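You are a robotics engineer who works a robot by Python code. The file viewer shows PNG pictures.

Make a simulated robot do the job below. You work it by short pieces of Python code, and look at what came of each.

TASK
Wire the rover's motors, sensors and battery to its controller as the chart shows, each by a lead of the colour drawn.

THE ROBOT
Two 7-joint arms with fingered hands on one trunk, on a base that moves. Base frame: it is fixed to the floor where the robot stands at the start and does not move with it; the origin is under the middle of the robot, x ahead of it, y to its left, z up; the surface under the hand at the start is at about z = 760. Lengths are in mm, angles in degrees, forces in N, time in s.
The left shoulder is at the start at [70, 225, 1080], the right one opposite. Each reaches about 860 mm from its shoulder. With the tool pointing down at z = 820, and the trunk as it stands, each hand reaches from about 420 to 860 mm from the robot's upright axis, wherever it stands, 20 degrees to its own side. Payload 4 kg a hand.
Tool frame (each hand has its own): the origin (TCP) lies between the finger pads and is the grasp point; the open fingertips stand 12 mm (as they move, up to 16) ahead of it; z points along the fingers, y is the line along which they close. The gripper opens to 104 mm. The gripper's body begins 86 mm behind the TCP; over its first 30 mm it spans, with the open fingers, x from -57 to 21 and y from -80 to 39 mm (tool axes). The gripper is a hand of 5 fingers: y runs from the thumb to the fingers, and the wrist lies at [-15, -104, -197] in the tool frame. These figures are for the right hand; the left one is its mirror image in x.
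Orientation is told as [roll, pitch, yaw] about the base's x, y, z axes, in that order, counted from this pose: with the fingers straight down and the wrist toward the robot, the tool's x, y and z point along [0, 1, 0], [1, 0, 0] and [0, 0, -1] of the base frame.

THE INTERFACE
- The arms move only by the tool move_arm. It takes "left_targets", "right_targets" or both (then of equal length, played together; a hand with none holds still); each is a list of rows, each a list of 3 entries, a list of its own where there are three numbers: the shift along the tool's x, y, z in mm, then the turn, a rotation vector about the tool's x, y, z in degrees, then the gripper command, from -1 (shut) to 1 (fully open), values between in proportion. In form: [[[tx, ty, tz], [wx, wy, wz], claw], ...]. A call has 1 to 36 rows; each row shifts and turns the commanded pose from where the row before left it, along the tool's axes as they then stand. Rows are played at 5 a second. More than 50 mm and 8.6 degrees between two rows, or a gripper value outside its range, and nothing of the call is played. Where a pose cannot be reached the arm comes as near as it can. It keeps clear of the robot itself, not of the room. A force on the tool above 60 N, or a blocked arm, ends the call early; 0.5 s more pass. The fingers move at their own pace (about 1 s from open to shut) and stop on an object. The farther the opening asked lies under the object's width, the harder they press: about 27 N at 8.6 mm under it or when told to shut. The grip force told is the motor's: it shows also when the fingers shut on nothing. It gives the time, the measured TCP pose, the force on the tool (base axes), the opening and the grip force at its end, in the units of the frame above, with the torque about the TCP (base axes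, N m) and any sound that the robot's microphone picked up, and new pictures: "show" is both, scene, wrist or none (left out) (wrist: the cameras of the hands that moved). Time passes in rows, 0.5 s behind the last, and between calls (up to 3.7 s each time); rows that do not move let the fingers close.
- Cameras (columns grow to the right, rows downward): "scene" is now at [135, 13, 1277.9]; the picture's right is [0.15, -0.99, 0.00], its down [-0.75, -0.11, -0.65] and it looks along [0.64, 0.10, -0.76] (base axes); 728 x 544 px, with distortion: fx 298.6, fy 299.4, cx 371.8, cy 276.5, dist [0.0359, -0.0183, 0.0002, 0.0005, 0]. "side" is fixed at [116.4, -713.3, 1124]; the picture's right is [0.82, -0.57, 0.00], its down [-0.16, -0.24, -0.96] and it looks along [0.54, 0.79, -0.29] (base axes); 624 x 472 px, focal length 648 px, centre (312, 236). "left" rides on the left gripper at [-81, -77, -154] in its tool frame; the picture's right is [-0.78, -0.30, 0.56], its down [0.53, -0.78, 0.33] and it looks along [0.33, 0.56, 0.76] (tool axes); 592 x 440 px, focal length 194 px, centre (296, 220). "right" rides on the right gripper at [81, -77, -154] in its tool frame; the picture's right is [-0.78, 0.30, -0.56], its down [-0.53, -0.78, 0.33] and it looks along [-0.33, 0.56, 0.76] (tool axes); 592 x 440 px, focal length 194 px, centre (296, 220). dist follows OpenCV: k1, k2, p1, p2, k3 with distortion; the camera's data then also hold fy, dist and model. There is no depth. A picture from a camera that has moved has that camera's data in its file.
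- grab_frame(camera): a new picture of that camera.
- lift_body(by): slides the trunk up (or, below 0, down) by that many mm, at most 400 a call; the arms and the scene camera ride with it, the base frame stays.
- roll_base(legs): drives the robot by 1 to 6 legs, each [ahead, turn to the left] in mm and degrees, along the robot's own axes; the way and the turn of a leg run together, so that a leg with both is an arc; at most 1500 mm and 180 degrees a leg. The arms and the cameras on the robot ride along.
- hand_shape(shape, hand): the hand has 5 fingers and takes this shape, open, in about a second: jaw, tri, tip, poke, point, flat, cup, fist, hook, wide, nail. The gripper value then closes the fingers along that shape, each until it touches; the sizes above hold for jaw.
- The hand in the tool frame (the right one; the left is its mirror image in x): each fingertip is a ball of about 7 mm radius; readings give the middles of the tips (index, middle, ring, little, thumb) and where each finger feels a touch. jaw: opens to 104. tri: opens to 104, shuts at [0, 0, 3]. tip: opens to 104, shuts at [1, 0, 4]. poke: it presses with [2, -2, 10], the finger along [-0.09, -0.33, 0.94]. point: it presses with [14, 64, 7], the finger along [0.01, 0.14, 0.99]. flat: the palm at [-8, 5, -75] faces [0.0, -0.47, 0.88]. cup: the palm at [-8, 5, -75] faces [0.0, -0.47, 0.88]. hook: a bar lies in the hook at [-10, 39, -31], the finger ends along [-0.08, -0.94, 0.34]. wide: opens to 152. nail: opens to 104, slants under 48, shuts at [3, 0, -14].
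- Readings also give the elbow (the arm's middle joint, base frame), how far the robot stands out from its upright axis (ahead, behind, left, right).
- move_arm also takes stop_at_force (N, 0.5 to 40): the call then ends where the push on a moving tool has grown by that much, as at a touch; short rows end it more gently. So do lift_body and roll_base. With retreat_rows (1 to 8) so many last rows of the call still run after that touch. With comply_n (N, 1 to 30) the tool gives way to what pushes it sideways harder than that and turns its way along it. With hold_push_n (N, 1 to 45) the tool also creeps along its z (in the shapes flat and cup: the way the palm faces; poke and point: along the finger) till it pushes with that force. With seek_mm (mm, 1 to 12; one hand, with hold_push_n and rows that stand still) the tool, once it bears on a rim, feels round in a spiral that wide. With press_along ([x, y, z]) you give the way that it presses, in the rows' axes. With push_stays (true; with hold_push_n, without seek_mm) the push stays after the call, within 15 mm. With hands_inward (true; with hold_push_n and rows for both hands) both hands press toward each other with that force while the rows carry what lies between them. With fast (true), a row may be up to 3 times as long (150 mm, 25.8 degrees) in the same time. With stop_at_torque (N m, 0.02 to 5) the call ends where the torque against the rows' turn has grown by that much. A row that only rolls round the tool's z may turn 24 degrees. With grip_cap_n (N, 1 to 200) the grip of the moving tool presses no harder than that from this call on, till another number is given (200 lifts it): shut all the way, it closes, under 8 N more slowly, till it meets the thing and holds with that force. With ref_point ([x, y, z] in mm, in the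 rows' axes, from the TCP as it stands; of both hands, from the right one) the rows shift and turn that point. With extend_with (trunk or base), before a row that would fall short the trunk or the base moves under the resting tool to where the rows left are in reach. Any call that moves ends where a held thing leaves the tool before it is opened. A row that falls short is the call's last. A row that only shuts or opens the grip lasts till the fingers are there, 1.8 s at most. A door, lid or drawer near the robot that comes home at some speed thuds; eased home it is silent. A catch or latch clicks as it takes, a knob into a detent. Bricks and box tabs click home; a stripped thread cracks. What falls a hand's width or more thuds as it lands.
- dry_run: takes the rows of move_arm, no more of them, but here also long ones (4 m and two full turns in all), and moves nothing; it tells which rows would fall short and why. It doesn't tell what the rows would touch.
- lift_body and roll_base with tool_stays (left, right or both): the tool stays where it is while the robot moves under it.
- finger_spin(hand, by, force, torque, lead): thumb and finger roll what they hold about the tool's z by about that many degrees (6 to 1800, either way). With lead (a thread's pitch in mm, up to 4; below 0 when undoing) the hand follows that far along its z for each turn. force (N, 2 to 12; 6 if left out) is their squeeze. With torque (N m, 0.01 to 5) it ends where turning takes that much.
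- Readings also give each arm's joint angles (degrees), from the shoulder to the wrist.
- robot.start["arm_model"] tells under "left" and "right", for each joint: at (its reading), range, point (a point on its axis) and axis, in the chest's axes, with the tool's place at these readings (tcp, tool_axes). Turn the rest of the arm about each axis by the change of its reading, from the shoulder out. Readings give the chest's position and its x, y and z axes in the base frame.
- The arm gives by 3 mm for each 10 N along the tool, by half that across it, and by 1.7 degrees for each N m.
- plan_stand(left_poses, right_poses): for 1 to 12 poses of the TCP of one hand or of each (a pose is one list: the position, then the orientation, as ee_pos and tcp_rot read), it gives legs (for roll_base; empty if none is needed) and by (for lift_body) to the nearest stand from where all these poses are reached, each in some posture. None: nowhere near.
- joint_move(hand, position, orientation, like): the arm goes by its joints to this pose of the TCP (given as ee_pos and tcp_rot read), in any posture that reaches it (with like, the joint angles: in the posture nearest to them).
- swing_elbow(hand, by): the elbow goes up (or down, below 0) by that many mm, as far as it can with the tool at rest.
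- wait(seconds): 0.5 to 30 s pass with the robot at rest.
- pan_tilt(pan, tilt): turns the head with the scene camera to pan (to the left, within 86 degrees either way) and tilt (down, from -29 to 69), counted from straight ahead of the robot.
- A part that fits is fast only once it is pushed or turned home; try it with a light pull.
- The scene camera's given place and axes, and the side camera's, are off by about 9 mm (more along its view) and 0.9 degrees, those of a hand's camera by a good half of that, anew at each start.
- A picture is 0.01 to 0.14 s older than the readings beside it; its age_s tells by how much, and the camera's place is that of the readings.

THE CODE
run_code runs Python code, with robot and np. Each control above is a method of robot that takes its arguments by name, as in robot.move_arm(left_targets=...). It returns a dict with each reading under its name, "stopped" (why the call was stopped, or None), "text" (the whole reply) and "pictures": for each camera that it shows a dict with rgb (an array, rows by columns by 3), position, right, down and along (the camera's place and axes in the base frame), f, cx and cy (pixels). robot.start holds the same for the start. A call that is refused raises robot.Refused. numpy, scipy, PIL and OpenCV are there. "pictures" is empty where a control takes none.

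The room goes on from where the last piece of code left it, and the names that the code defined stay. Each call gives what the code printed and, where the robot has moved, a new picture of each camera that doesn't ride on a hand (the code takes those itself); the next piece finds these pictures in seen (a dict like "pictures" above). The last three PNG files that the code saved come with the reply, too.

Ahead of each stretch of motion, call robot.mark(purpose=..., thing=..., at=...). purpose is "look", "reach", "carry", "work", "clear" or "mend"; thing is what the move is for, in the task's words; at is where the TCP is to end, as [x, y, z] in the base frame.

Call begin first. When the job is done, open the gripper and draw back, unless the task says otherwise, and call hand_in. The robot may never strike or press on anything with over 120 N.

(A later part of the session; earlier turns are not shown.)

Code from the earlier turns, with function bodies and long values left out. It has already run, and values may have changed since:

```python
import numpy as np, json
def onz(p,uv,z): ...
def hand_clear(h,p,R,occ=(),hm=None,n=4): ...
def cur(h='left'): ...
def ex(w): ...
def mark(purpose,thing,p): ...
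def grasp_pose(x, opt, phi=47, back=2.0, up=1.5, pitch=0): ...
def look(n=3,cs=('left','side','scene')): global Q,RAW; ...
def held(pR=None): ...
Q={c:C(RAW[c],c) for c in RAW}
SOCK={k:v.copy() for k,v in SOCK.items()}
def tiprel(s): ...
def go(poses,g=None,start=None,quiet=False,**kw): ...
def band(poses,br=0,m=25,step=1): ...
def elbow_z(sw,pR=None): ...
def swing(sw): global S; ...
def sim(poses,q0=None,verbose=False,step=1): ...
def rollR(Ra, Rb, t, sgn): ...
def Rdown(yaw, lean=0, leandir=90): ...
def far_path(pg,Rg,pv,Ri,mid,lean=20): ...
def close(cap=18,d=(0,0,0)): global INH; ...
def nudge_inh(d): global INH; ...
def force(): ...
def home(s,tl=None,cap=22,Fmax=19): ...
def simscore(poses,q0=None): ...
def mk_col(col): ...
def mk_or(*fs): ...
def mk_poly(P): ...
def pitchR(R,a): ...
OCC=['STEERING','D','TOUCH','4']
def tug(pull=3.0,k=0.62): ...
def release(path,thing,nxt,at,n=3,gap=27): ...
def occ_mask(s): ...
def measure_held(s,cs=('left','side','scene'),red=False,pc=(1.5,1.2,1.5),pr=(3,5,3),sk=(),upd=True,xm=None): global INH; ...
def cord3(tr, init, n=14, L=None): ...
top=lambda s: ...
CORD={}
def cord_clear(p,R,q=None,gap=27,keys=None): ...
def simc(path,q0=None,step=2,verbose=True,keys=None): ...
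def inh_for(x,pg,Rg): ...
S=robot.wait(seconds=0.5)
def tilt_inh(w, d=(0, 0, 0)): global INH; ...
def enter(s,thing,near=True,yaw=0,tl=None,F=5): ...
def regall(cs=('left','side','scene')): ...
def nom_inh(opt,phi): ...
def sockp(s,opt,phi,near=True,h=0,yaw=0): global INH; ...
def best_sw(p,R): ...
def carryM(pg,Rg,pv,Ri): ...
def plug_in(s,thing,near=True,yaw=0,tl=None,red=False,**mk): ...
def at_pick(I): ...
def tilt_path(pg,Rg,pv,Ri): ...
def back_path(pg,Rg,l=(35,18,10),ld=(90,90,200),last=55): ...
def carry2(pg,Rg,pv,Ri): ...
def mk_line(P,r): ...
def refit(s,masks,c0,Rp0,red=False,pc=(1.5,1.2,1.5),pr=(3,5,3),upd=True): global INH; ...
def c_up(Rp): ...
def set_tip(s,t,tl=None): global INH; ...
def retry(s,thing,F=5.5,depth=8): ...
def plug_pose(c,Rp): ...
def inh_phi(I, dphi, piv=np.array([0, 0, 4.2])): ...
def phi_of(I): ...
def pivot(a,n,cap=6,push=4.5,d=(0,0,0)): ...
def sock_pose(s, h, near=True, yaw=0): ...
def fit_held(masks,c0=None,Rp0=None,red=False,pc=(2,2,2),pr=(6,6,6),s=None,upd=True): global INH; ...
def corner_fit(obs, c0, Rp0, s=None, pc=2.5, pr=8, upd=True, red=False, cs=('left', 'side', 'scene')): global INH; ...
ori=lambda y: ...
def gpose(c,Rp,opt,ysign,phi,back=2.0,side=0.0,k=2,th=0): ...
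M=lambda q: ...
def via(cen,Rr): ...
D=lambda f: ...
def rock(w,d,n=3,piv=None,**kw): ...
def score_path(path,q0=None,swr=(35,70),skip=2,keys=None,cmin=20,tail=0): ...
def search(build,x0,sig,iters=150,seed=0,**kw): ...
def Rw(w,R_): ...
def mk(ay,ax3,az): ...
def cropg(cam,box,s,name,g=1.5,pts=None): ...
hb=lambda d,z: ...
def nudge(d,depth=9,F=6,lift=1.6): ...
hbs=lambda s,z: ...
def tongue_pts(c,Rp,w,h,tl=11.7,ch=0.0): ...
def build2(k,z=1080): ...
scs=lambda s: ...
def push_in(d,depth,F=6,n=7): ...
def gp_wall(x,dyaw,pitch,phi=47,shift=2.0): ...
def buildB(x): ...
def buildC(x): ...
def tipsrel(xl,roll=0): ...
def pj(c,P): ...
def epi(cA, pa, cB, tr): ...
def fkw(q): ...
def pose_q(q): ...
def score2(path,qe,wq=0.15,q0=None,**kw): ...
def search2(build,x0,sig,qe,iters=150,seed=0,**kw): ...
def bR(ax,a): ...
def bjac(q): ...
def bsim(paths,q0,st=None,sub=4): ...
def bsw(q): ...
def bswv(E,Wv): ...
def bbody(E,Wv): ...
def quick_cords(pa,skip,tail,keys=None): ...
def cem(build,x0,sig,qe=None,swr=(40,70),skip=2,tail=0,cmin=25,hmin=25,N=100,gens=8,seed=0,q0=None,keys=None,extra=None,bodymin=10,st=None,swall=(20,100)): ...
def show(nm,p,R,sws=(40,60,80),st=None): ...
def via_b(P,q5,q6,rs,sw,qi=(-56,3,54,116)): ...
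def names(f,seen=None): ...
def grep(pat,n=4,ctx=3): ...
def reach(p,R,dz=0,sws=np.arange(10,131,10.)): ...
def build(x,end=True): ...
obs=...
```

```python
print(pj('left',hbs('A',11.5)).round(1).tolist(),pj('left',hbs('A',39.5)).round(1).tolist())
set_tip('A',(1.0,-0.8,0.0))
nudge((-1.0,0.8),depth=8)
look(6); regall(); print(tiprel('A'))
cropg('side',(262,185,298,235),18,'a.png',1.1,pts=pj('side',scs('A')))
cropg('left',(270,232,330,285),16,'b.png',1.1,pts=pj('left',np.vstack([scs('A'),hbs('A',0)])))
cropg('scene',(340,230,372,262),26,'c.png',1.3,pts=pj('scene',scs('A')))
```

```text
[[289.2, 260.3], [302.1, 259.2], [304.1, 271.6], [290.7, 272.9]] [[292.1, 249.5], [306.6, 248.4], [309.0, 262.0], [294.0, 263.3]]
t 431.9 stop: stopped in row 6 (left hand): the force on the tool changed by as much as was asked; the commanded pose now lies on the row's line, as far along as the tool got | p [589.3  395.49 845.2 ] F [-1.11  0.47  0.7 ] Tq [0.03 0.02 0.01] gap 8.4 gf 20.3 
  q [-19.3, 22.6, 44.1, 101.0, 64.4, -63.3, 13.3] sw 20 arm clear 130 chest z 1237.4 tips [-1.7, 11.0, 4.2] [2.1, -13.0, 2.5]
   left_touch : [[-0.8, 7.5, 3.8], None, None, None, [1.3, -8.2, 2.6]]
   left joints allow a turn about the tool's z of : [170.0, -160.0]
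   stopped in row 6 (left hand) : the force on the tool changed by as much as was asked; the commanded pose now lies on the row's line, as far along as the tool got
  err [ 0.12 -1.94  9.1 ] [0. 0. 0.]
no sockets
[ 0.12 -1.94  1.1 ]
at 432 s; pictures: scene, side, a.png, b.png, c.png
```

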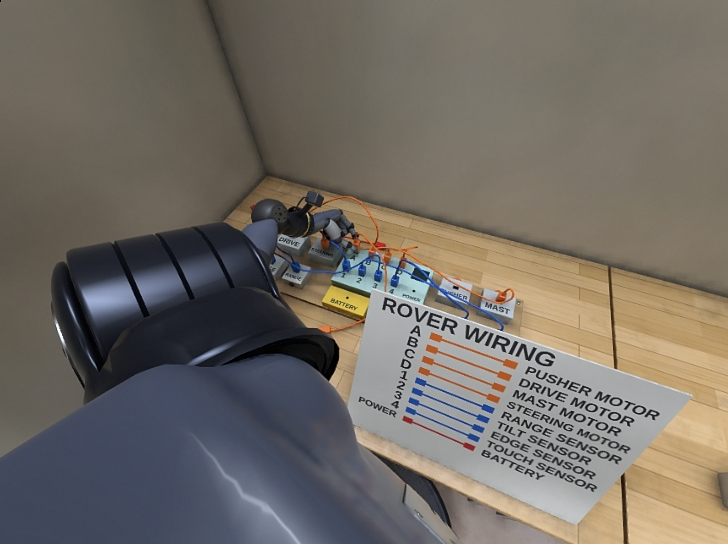

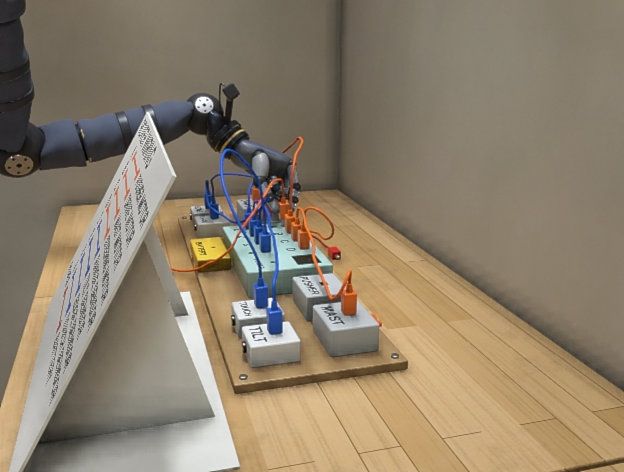

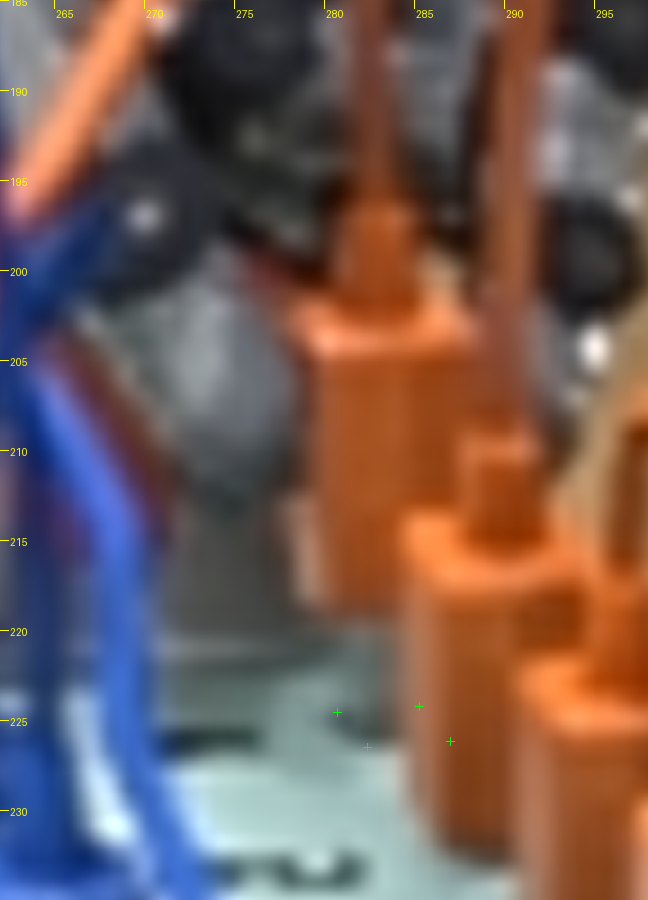

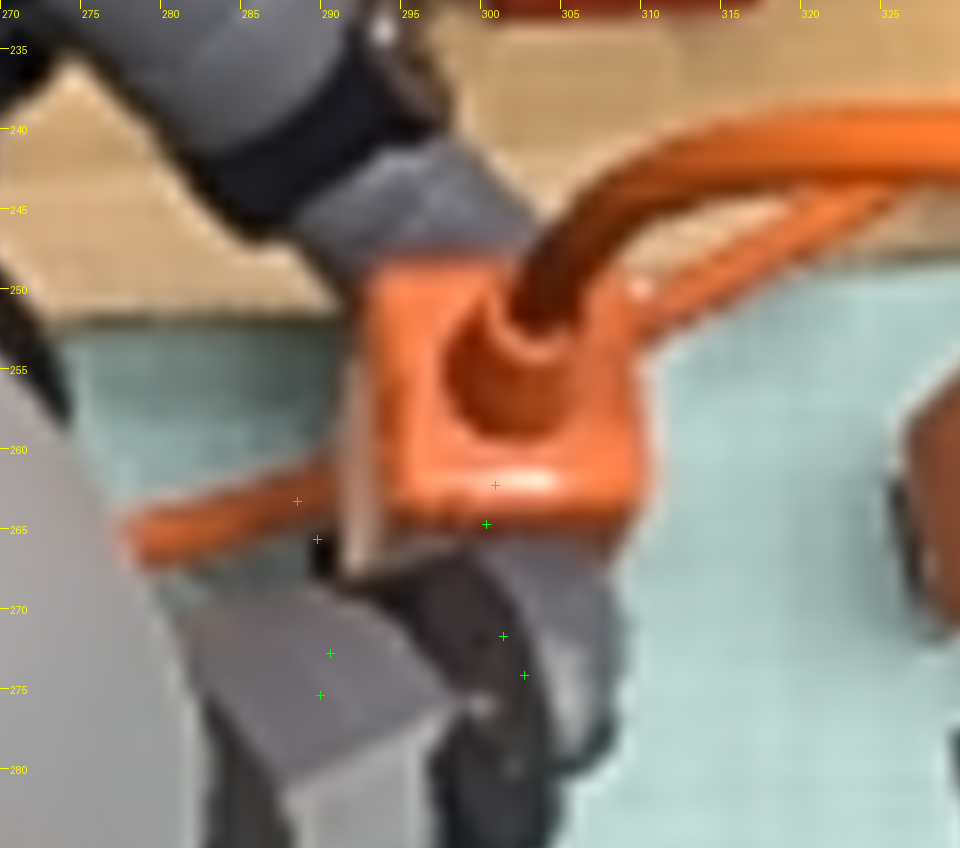

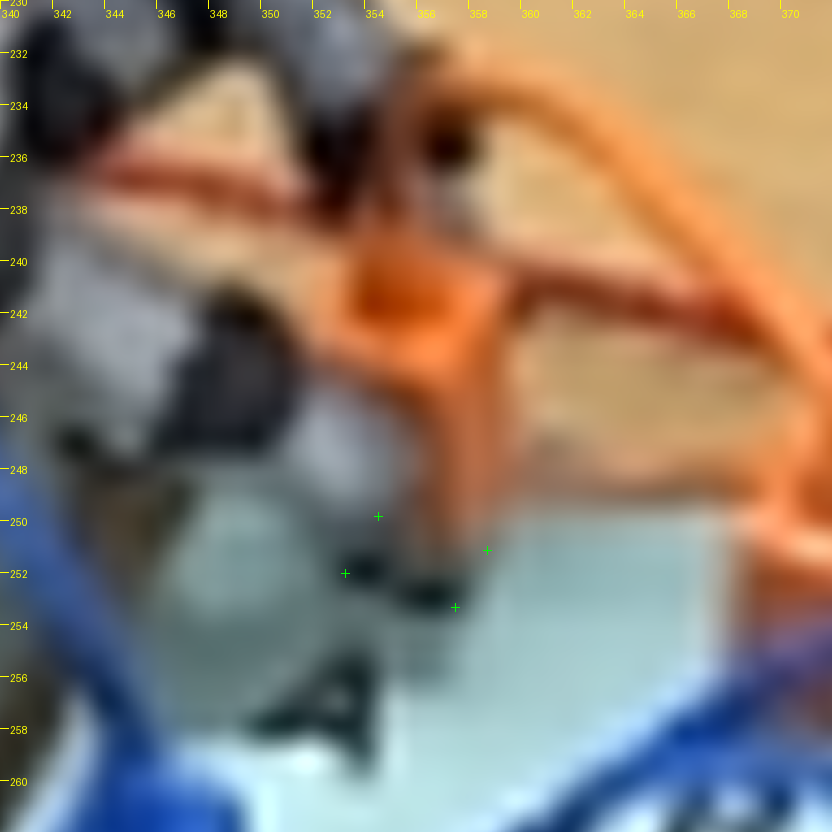

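```python
set_tip('A',(-0.5,-1.7,0.3))
nudge((0.4,1.7),depth=7,lift=1.2)
look(6); regall(); print(tiprel('A'))
cropg('side',(262,185,298,235),18,'a.png',1.1,pts=pj('side',scs('A')))
cropg('left',(270,232,330,285),16,'b.png',1.1,pts=pj('left',np.vstack([scs('A'),hbs('A',0)])))
cropg('scene',(340,230,372,262),26,'c.png',1.3,pts=pj('scene',scs('A')))
```

```text
t 433.7 stop: None | p [590.03 397.42 838.8 ] F [-0.38 -1.08  4.7 ] Tq [0.15 0.03 0.07] gap 8.4 gf 20.2 
  q [-19.2, 22.5, 43.9, 100.1, 64.6, -62.6, 12.3] sw 20 arm clear 130 chest z 1238.0 tips [-1.7, 11.0, 4.2] [2.1, -13.0, 2.5]
   left_touch : [[-0.9, 7.2, 3.8], None, None, None, [0.5, -8.7, 2.6]]
   left joints allow a turn about the tool's z of : [160.0, -170.0]
  err [0.33 0.23 0.6 ] [ 0.13 -0.18 -0.01]
no sockets
[ 0.33  0.3  -6.11]
at 434 s; pictures: scene, side, a.png, b.png, c.png
```

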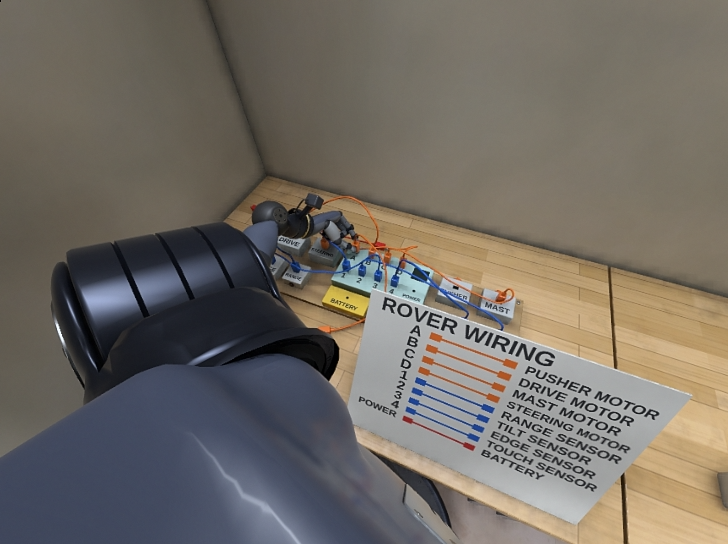

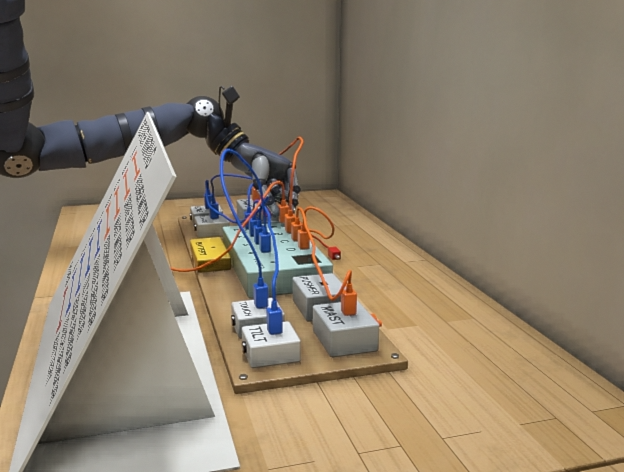

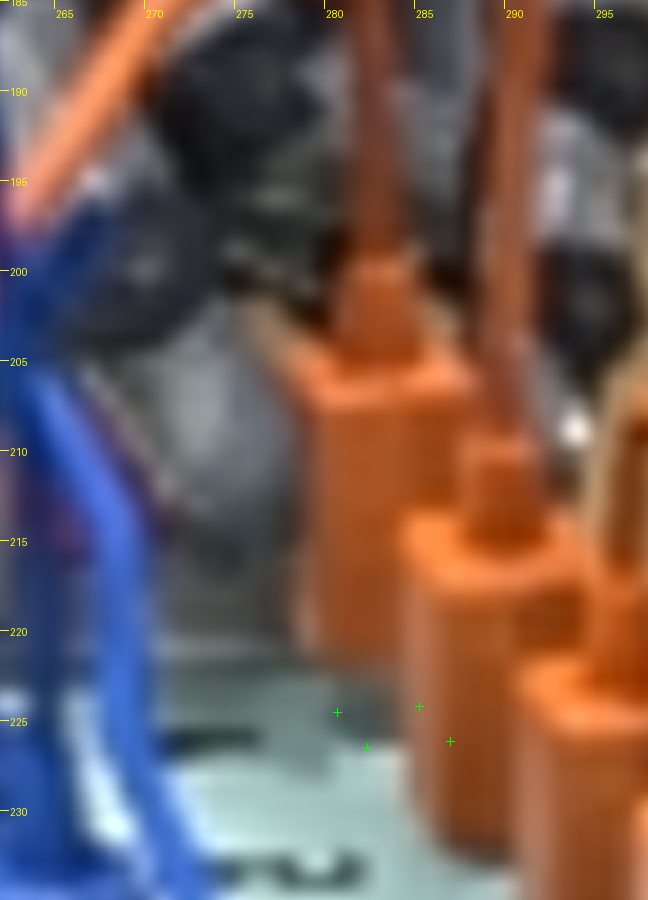

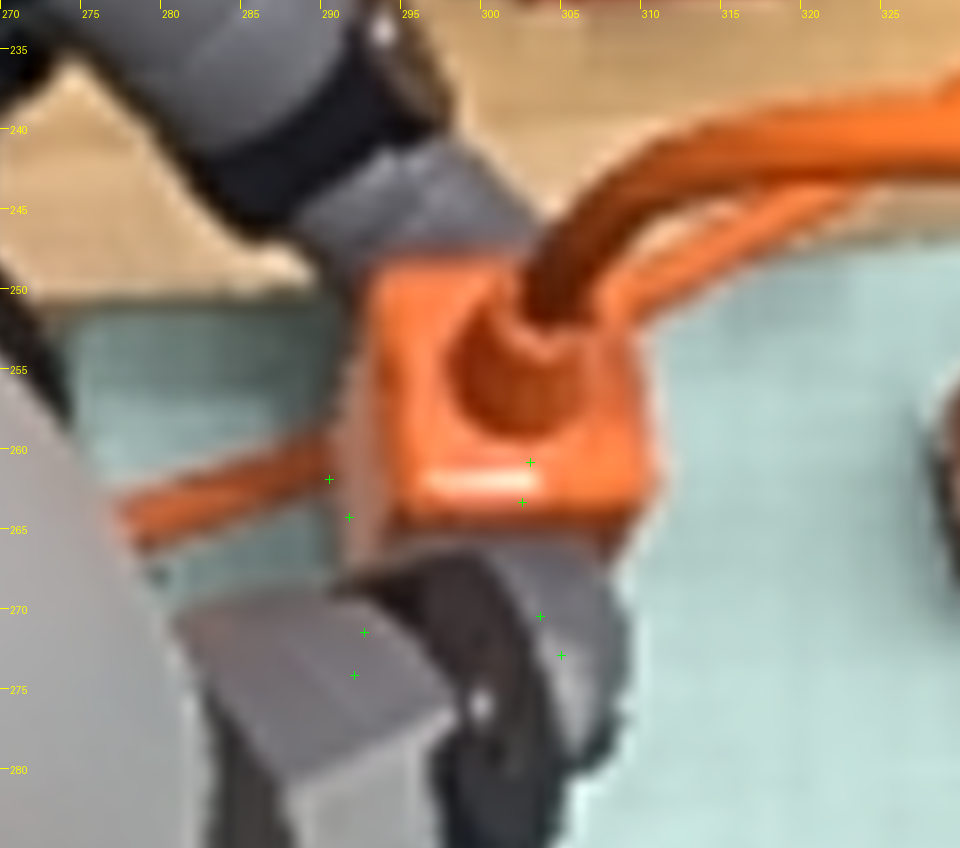

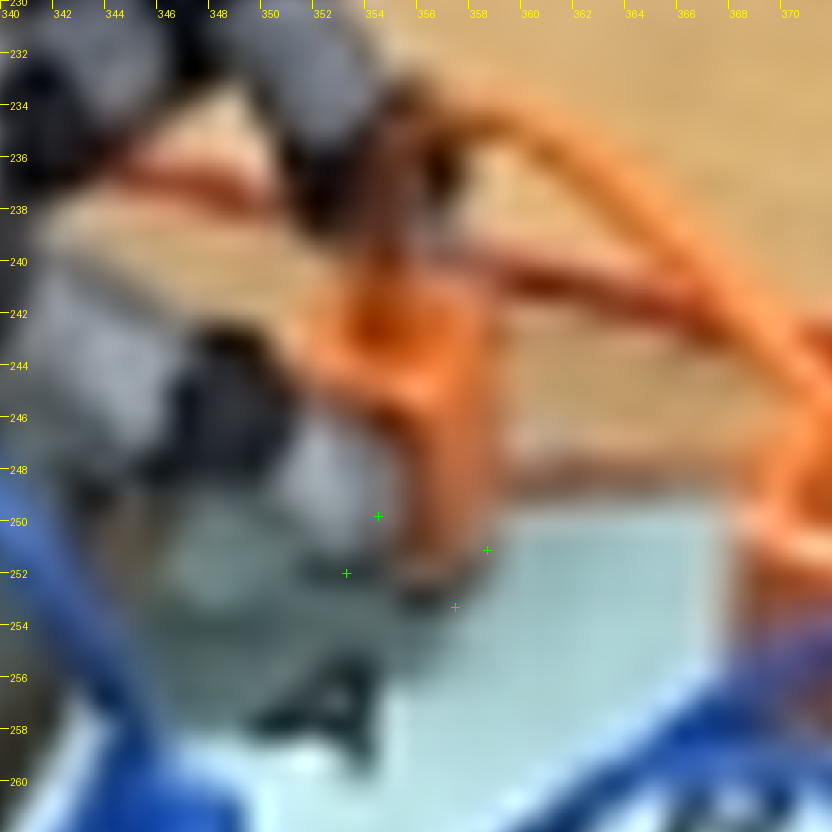

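```python
set_tip('A',(0,0,-4.2))
p,R=cur(); piv=p+R@np.array([0,0,3.5])
rock((4,0,0),(0,0,-7),4,piv,stop_at_force=14,grip_cap_n=22)
print(tiprel('A'),force(),S.get('heard'))
look(4); regall()
cropg('side',(262,185,298,235),18,'a.png',1.1,pts=pj('side',hbs('A',28)))
cropg('left',(270,232,330,285),16,'b.png',1.1,pts=pj('left',np.vstack([hbs('A',28),hbs('A',0)])))
```

```text
t 434.9 stop: None | p [589.55 398.21 835.3 ] F [ 0.47 -0.47 10.  ] Tq [ 0.02  0.02 -0.06] gap 8.3 gf 21.7 
  q [-19.6, 22.3, 42.7, 101.8, 60.1, -61.6, 13.7] sw 20 arm clear 130 chest z 1237.3 tips [-0.4, 10.5, 3.9] [1.3, -13.3, 2.5]
   left_touch : [[-1.0, 7.0, 3.7], None, None, None, [1.1, -8.8, 2.3]]
   left joints allow a turn about the tool's z of : [170.0, -160.0]
  err [-0.48  0.98  3.34] [-0.2  -0.41  0.53]
[-0.24  2.83 -7.9 ] [ 0.47 -0.47 10.  ] None
no sockets
at 435 s; pictures: scene, side, a.png, b.png
```

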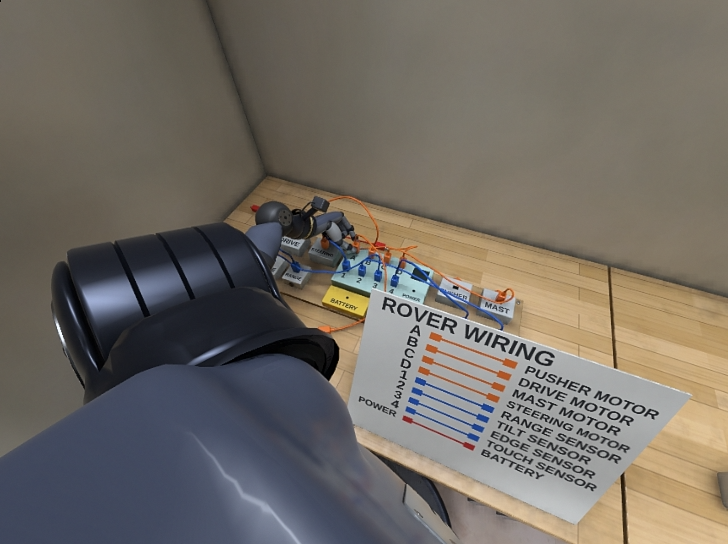

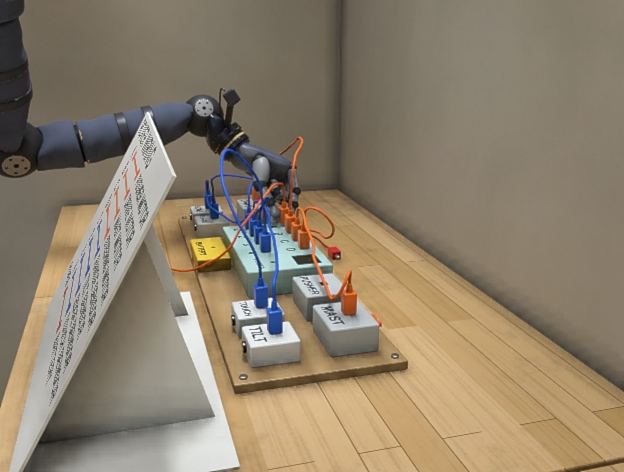

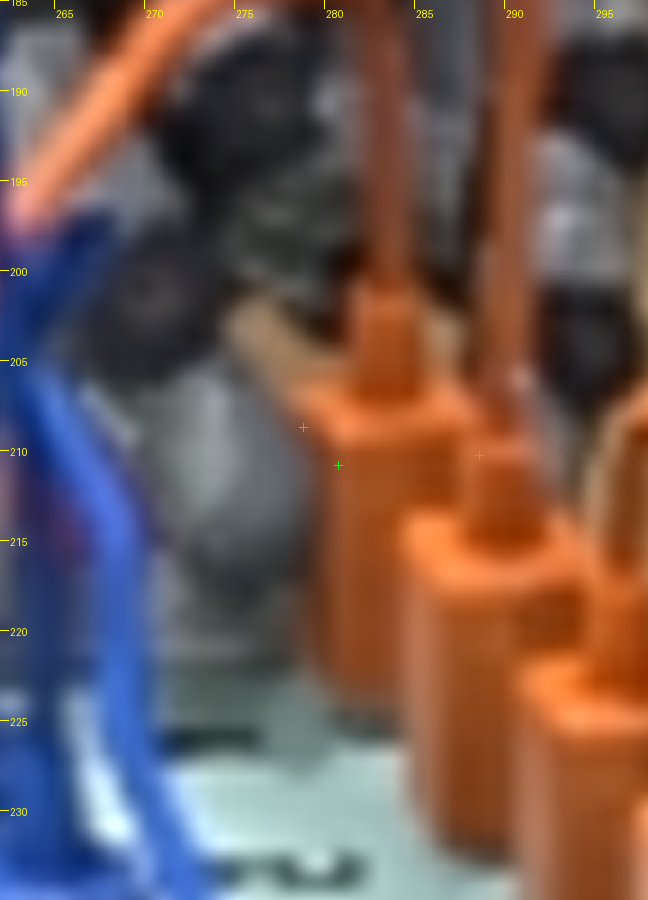

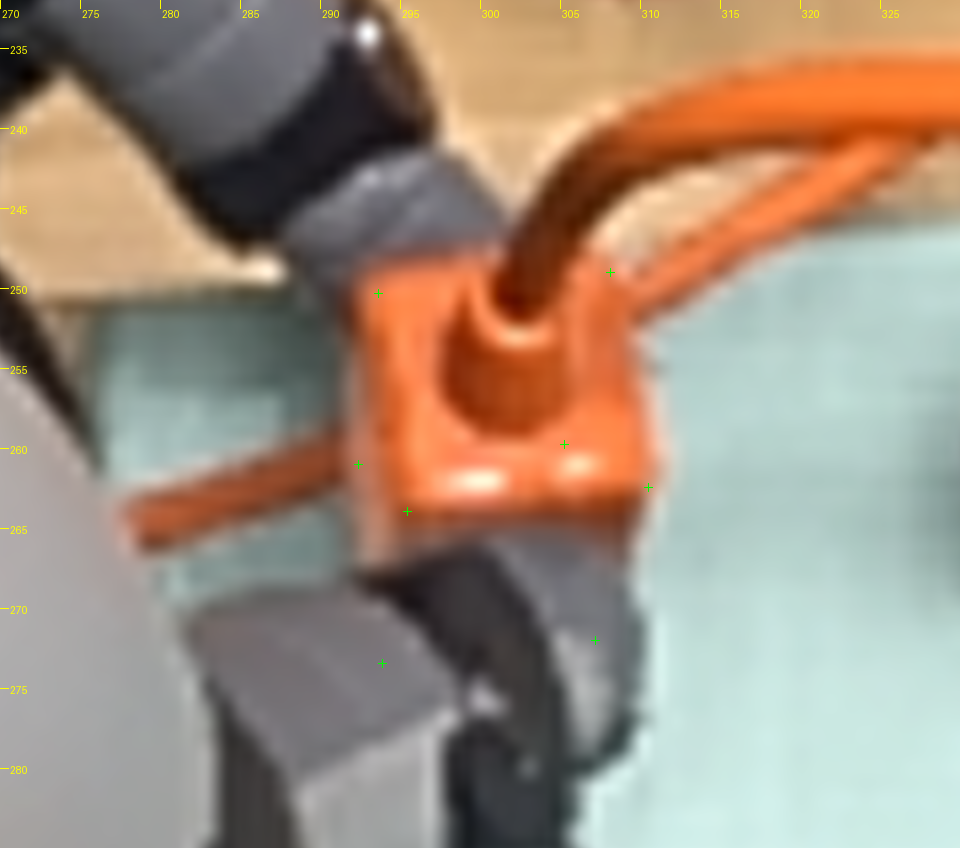

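```python
p,R=cur(); go([(p+[0,0,-4.5*f],R) for f in (0.4,0.75,1,1)])
print(tiprel('A'),force(),S.get('heard'))
look(4); regall()
cropg('side',(262,185,298,235),18,'a.png',1.1,pts=pj('side',hbs('A',28)))
cropg('left',(270,232,330,285),16,'b.png',1.1,pts=pj('left',np.vstack([hbs('A',28),hbs('A',0)])))
```

```text
t 435.9 stop: None | p [590.15 397.99 831.  ] F [ 1.62 -2.94  9.7 ] Tq [ 0.11 -0.01  0.02] gap 8.3 gf 22.2 
  q [-19.5, 22.1, 42.4, 101.3, 59.9, -61.1, 13.3] sw 20 arm clear 129 chest z 1237.2 tips [-0.4, 10.5, 3.9] [1.6, -13.8, 1.5]
   left_touch : [[-1.2, 6.9, 4.5], None, None, None, [0.8, -9.0, 2.4]]
   left joints allow a turn about the tool's z of : [170.0, -160.0]
   heard : snap
  err [ 0.6  -0.22  0.2 ] [ 0.   0.  -0.1]
[  0.36   2.62 -12.2 ] [ 1.62 -2.94  9.7 ] snap
no sockets
at 436 s; pictures: scene, side, a.png, b.png
```

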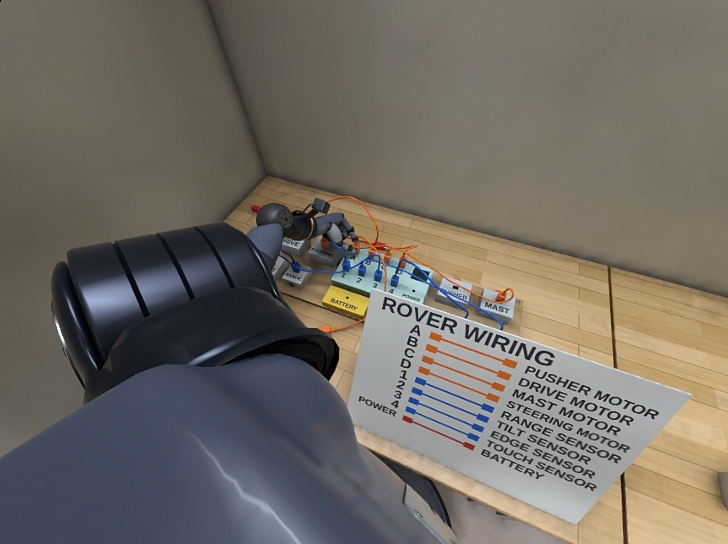

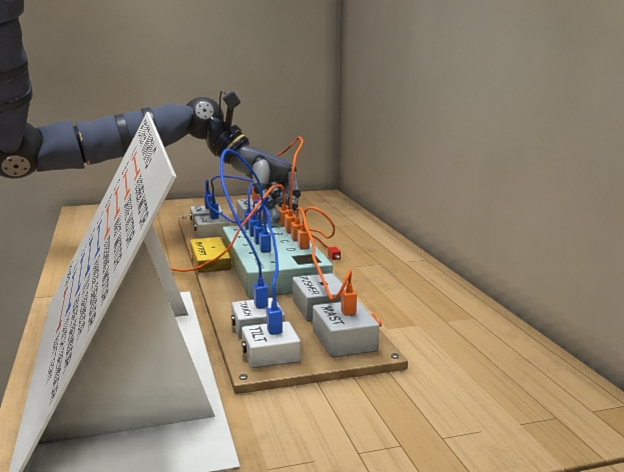

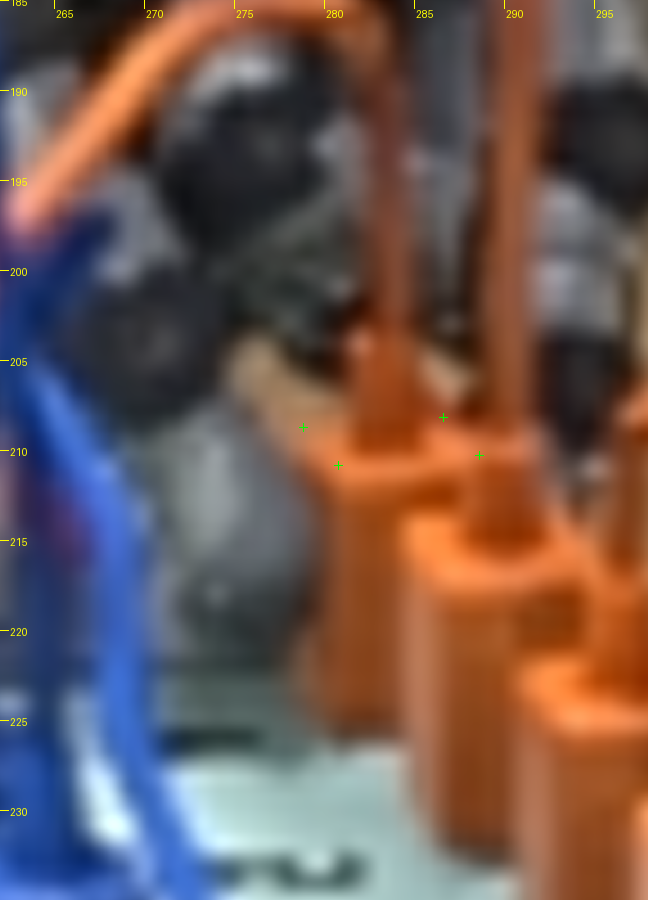

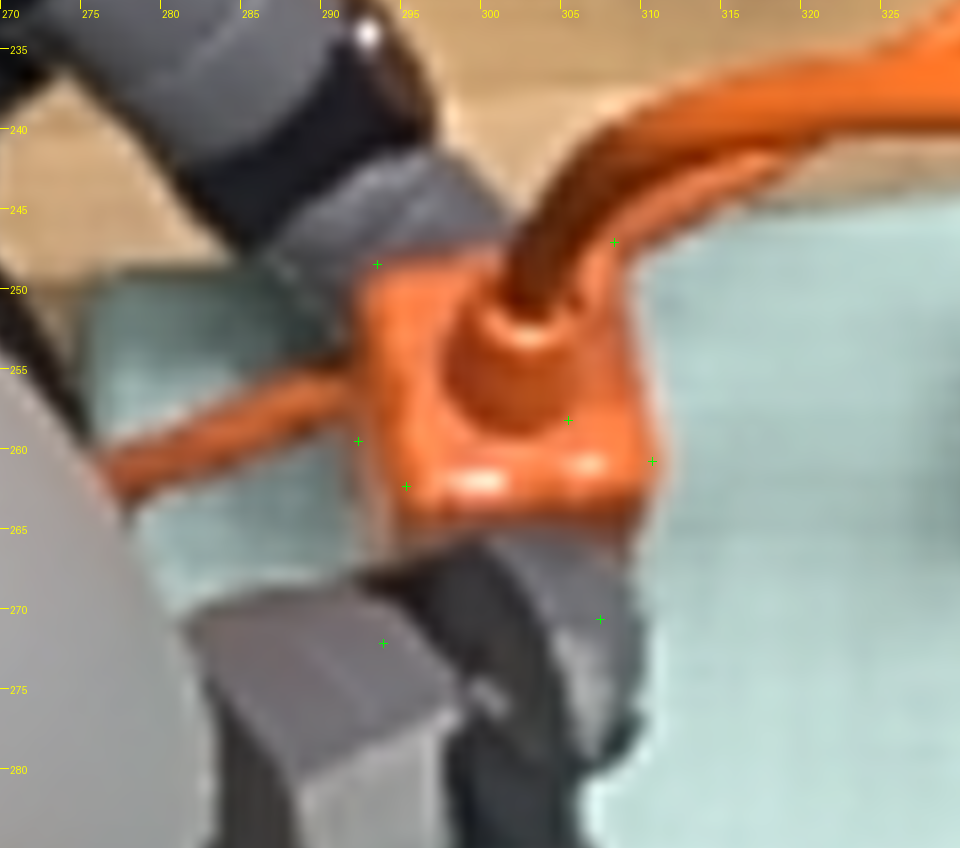

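```python
print(tug()); OCC.append('A')
look(8); regall()
cropg('scene',(300,290,390,345),11,'a.png',1.1)
cropg('left',(0,0,592,440),2,'c.png',1.1)
cropg('side',(160,170,310,290),7,'b.png',1.1)
for px in [(322,328.5),(330,329.5),(345,324),(365,315)]: print(px,onz(Q['scene'],px,767).round(1))
```

```text
tug: rose 1.7 F [ 2.05 -0.86 -2.72]
True
no sockets
(322, 328.5) [377.3 390.8 767. ]
(330, 329.5) [382.  372.2 767. ]
(345, 324) [407.8 345.5 767. ]
(365, 315) [447.3 310.6 767. ]
at 437 s; pictures: scene, side, a.png, c.png, b.png
```

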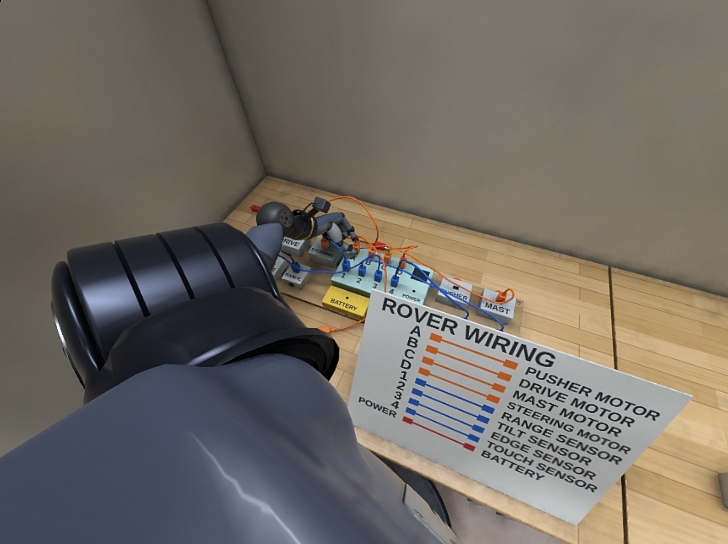

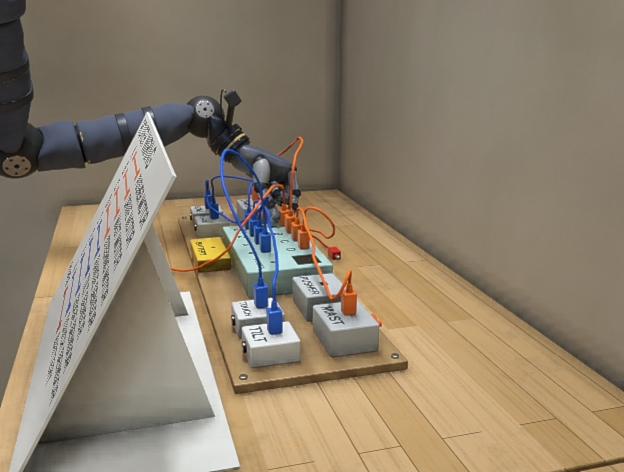

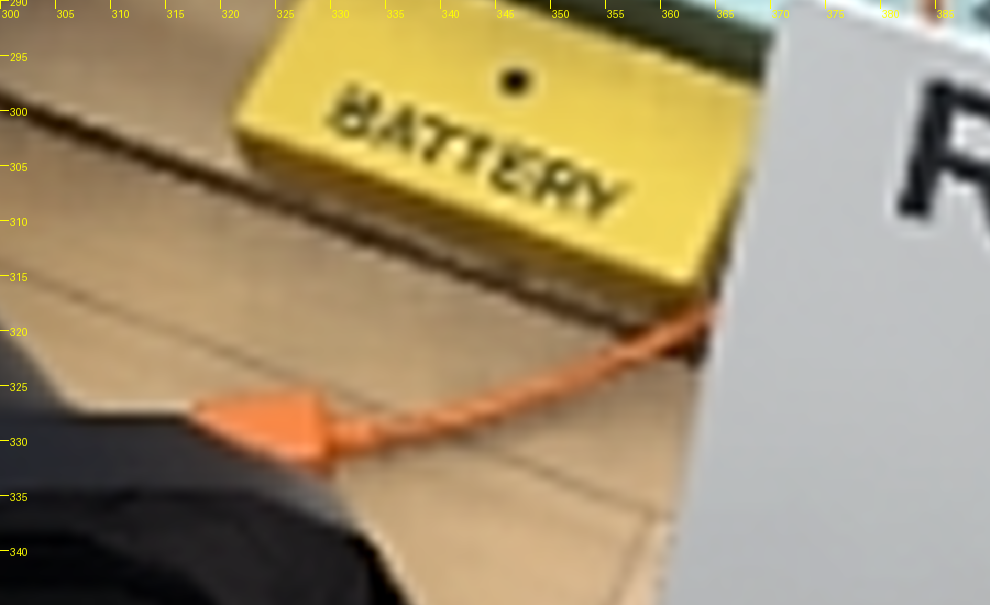

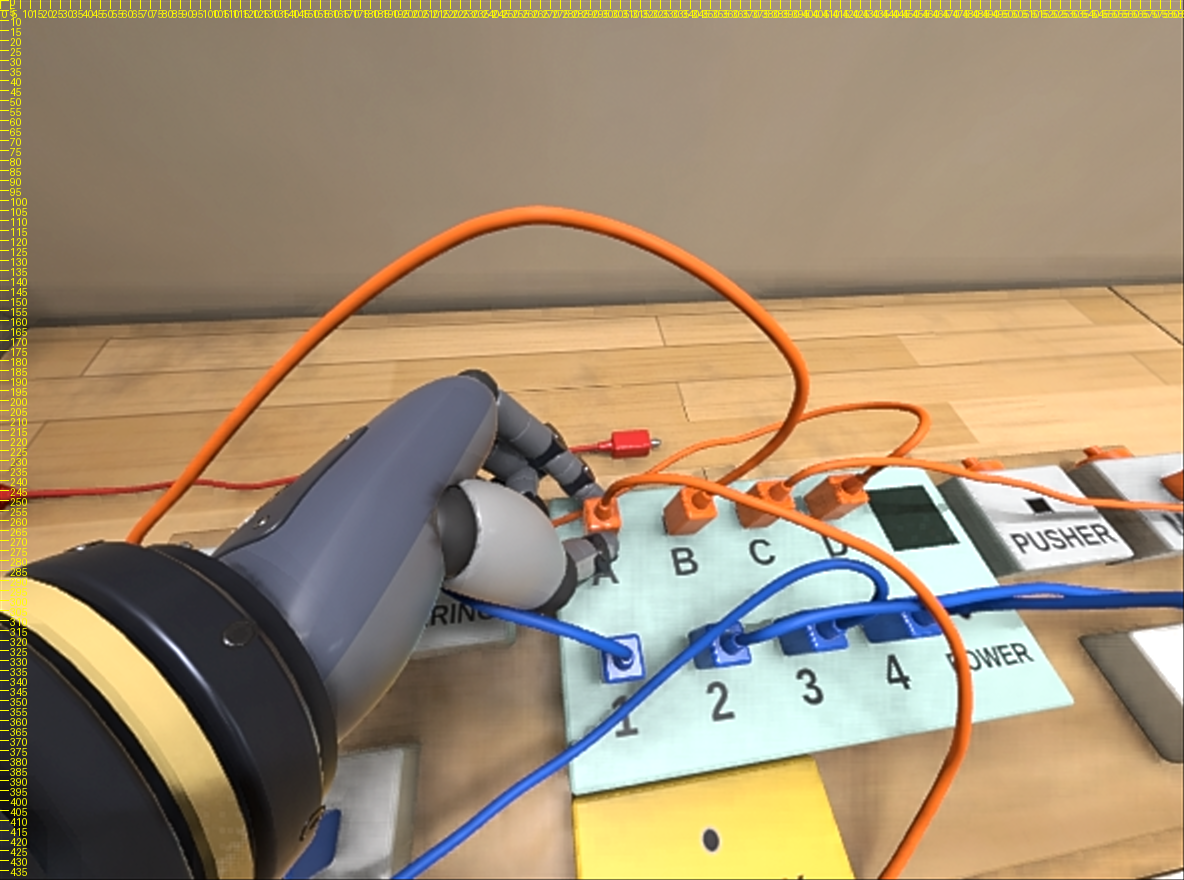

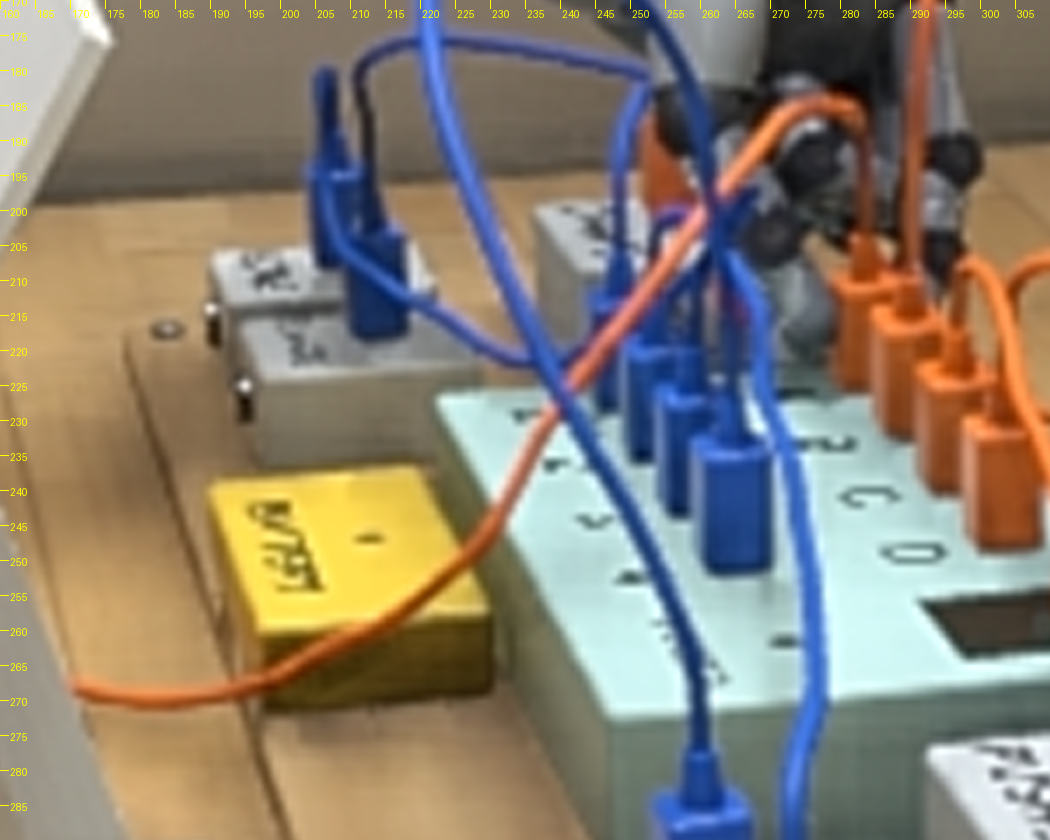

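```python
xg=np.array([377,387,767,108.])
trs=[(Q['scene'],[(335,329.5),(342,328),(350,324.5),(358,321),(365,318)]),
(Q['side'],[(283.5,203),(283,190),(280,185),(274,185.5),(268,191),(262,199),(252,211),(243,222),(236,233),(230,245),(222,253),(210,261),(198,267),(185,270),(171,268.5)]),
(Q['left'],[(303,251),(310,242),(322,238.5),(345,240.5),(375,250),(410,265),(445,283),(470,305),(481,330),(482,360),(474,385),(458,412),(445,437)])]
Cv=cord3(trs,[SOCK['A']+[0,0,37],(585,380,880),(555,325,885),(510,290,860),(470,290,810),(430,320,775),(384,365,767)],14); CORD['A']=Cv; print(Cv[::8].round().tolist())
for opt in (1,2):
  for phi in (45,55,65,75,90):
    for pitch in (-15,0,15):
        pg_,Rg_=grasp_pose(xg,opt,phi,2,2,pitch)
        print(opt,phi,pitch,hand_clear("left",pg_,Rg_,OCC,None,3),cord_clear(pg_,Rg_,None,26)[:2],reach(pg_,Rg_,0),'/',reach(pg_,Rg_,100))
```

```text
cord length 372 cost 3.1
[[588.0, 394.0, 849.0], [583.0, 379.0, 881.0], [566.0, 352.0, 893.0], [547.0, 322.0, 893.0], [526.0, 295.0, 881.0], [502.0, 283.0, 860.0], [481.0, 275.0, 832.0], [459.0, 282.0, 806.0], [435.0, 300.0, 787.0], [415.0, 327.0, 772.0], [391.0, 353.0, 768.0]]
1 45 -15 [(-28.0, 'wrist', 'chart'), (-6.0, 'cam', 'chart'), (-4.1, 'flange', 'chart')] [(16, 'A', 'fingers'), (66, '3', 'palm')] - / -
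1 45 0 [(-52.7, 'wrist', 'chart'), (-27.1, 'flange', 'chart'), (-10.4, 'cam', 'chart')] [(15, 'A', 'fingers'), (86, '3', 'curled')] - / -
1 45 15 [(-43.5, 'wrist', 'chart'), (-40.4, 'flange', 'chart'), (-13.2, 'cam', 'chart')] [(15, 'A', 'fingers'), (94, '3', 'curled')] - / -
1 55 -15 [(-38.4, 'wrist', 'chart'), (-7.7, 'flange', 'chart'), (3.2, 'fingers', 'bat')] [(18, 'A', 'fingers'), (65, '3', 'palm')] - / -
1 55 0 [(-39.5, 'wrist', 'chart'), (-33.3, 'flange', 'chart'), (-0.3, 'cam', 'chart')] [(17, 'A', 'fingers'), (85, '3', 'curled')] - / -
1 55 15 [(-31.1, 'flange', 'chart'), (-21.8, 'wrist', 'chart'), (-11.8, 'cam', 'chart')] [(17, 'A', 'fingers'), (94, '3', 'curled')] - / -
1 65 -15 [(-12.7, 'wrist', 'chart'), (6.4, 'fingers', 'table'), (7.0, 'fingers', 'bat')] [(19, 'A', 'tips'), (64, '3', 'palm')] - / -
1 65 0 [(-15.3, 'wrist', 'chart'), (-5.0, 'flange', 'chart'), (3.5, 'cam', 'chart')] [(19, 'A', 'fingers'), (83, '3', 'curled')] - / -
1 65 15 [(-11.0, 'cam', 'chart'), (-4.9, 'flange', 'chart'), (-1.9, 'wrist', 'chart')] [(19, 'A', 'fingers'), (93, '3', 'curled')] - / -
1 75 -15 [(7.3, 'fingers', 'table'), (9.8, 'curled', 'bat'), (10.0, 'fingers', 'bat')] [(20, 'A', 'tips'), (63, '3', 'palm')] 10-110 [7, -89, 71] / 10-130 [3, -75, 85]
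1 75 0 [(-3.0, 'cam', 'chart'), (13.1, 'fingers', 'table'), (17.5, 'wrist', 'chart')] [(20, 'A', 'tips'), (82, '3', 'curled')] 10-120 [-13, -91, 93] / 10-130 [-18, -81, 100]
1 75 15 [(-17.9, 'cam', 'chart'), (11.6, 'fingers', 'table'), (24.5, 'wrist', 'chart')] [(19, 'A', 'tips'), (93, '3', 'curled')] 10-90 [-42, -89, 91] / 10-130 [-34, -91, 114]
1 90 -15 [(7.9, 'fingers', 'table'), (12.7, 'curled', 'bat'), (13.6, 'fingers', 'bat')] [(20, 'A', 'tips'), (62, '3', 'palm')] 20-120 [12, -68, 78] / 20-130 [3, -56, 94]
1 90 0 [(-6.6, 'cam', 'chart'), (13.8, 'fingers', 'table'), (22.9, 'curled', 'bat')] [(20, 'A', 'tips'), (82, '3', 'curled')] 20-130 [-17, -69, 102] / 20-130 [-24, -62, 112]
1 90 15 [(-7.9, 'cam', 'chart'), (12.5, 'fingers', 'table'), (27.7, 'tips', 'board')] [(20, 'A', 'tips'), (93, '3', 'curled')] 20-130 [-42, -78, 115] / 20-130 [-45, -74, 126]
2 45 -15 [(-0.4, 'curled', 'table'), (5.1, 'fingers', 'table'), (18.1, 'palm', 'table')] [(-21, '4', 'wrist'), (7, 'A', 'curled')] 80-120 [87, -90, -72] / 60-130 [83, -83, -80]
2 45 0 [(0.2, 'wrist', 'plug4'), (2.0, 'flange', 'plug4'), (5.5, 'curled', 'table')] [(-42, '4', 'wrist'), (-30, '2', 'wrist')] 80-130 [105, -88, -89] / 70-130 [93, -91, -98]
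2 45 15 [(-25.2, 'flange', 'plug3'), (-20.2, 'flange', 'plug4'), (-19.7, 'wrist', 'plug4')] [(-30, '2', 'wrist'), (-25, '3', 'flange')] 90-130 [113, -98, -104] / 80-130 [109, -97, -117]
2 55 -15 [(6.4, 'fingers', 'table'), (10.5, 'curled', 'table'), (27.4, 'tips', 'board')] [(-2, '4', 'wrist'), (14, 'A', 'curled')] 70-120 [84, -83, -77] / 50-130 [73, -83, -86]
2 55 0 [(12.1, 'fingers', 'table'), (16.7, 'curled', 'table'), (20.5, 'fingers', 'bat')] [(-12, '4', 'wrist'), (-11, 'A', 'wrist')] 80-120 [98, -89, -93] / 60-130 [93, -84, -102]
2 55 15 [(-13.8, 'flange', 'plug3'), (-3.1, 'wrist', 'plug3'), (1.2, 'flange', 'plug2')] [(-43, 'A', 'wrist'), (-41, '2', 'flange')] 90-130 [114, -92, -110] / 70-130 [102, -95, -119]
2 65 -15 [(7.2, 'fingers', 'table'), (20.0, 'curled', 'table'), (27.4, 'tips', 'board')] [(20, 'A', 'curled'), (28, '4', 'wrist')] 60-120 [76, -85, -85] / 30-130 [65, -84, -94]
2 65 0 [(13.1, 'fingers', 'table'), (22.8, 'fingers', 'bat'), (25.2, 'fingers', 'board')] [(10, 'A', 'wrist'), (13, '2', 'wrist')] 70-120 [97, -83, -100] / 50-130 [86, -84, -108]
2 65 15 [(3.0, 'flange', 'plug2'), (10.5, 'flange', 'plug3'), (11.3, 'fingers', 'table')] [(-35, 'A', 'wrist'), (-22, '3', 'wrist')] 80-130 [116, -86, -117] / 70-130 [105, -89, -125]
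2 75 -15 [(7.8, 'fingers', 'table'), (25.4, 'curled', 'table'), (27.4, 'tips', 'board')] [(20, 'A', 'tips'), (62, '4', 'wrist')] 50-110 [70, -86, -96] / 20-130 [64, -77, -102]
2 75 0 [(13.6, 'fingers', 'table'), (24.5, 'fingers', 'bat'), (26.2, 'tips', 'board')] [(20, 'A', 'tips'), (37, '2', 'wrist')] 60-120 [92, -84, -108] / 40-130 [87, -78, -116]
2 75 15 [(12.1, 'fingers', 'table'), (15.2, 'fingers', 'bat'), (16.0, 'flange', 'plug2')] [(-10, 'A', 'wrist'), (2, '2', 'flange')] 70-120 [111, -87, -122] / 60-130 [108, -84, -132]
2 90 -15 [(7.9, 'fingers', 'table'), (27.5, 'tips', 'board'), (28.3, 'curled', 'table')] [(20, 'A', 'tips'), (91, '1', 'wrist')] 40-110 [72, -77, -113] / 10-130 [62, -75, -123]
2 90 0 [(13.8, 'fingers', 'table'), (26.6, 'tips', 'board'), (26.9, 'fingers', 'bat')] [(20, 'A', 'tips'), (37, '1', 'wrist')] 50-110 [90, -85, -123] / 30-130 [85, -77, -131]
2 90 15 [(12.5, 'fingers', 'table'), (18.3, 'fingers', 'bat'), (22.1, 'fingers', 'board')] [(-19, '1', 'wrist'), (20, 'A', 'tips')] 60-120 [109, -88, -133] / 50-130 [105, -84, -143]
at 437 s; pictures: none, as the robot has not moved
```

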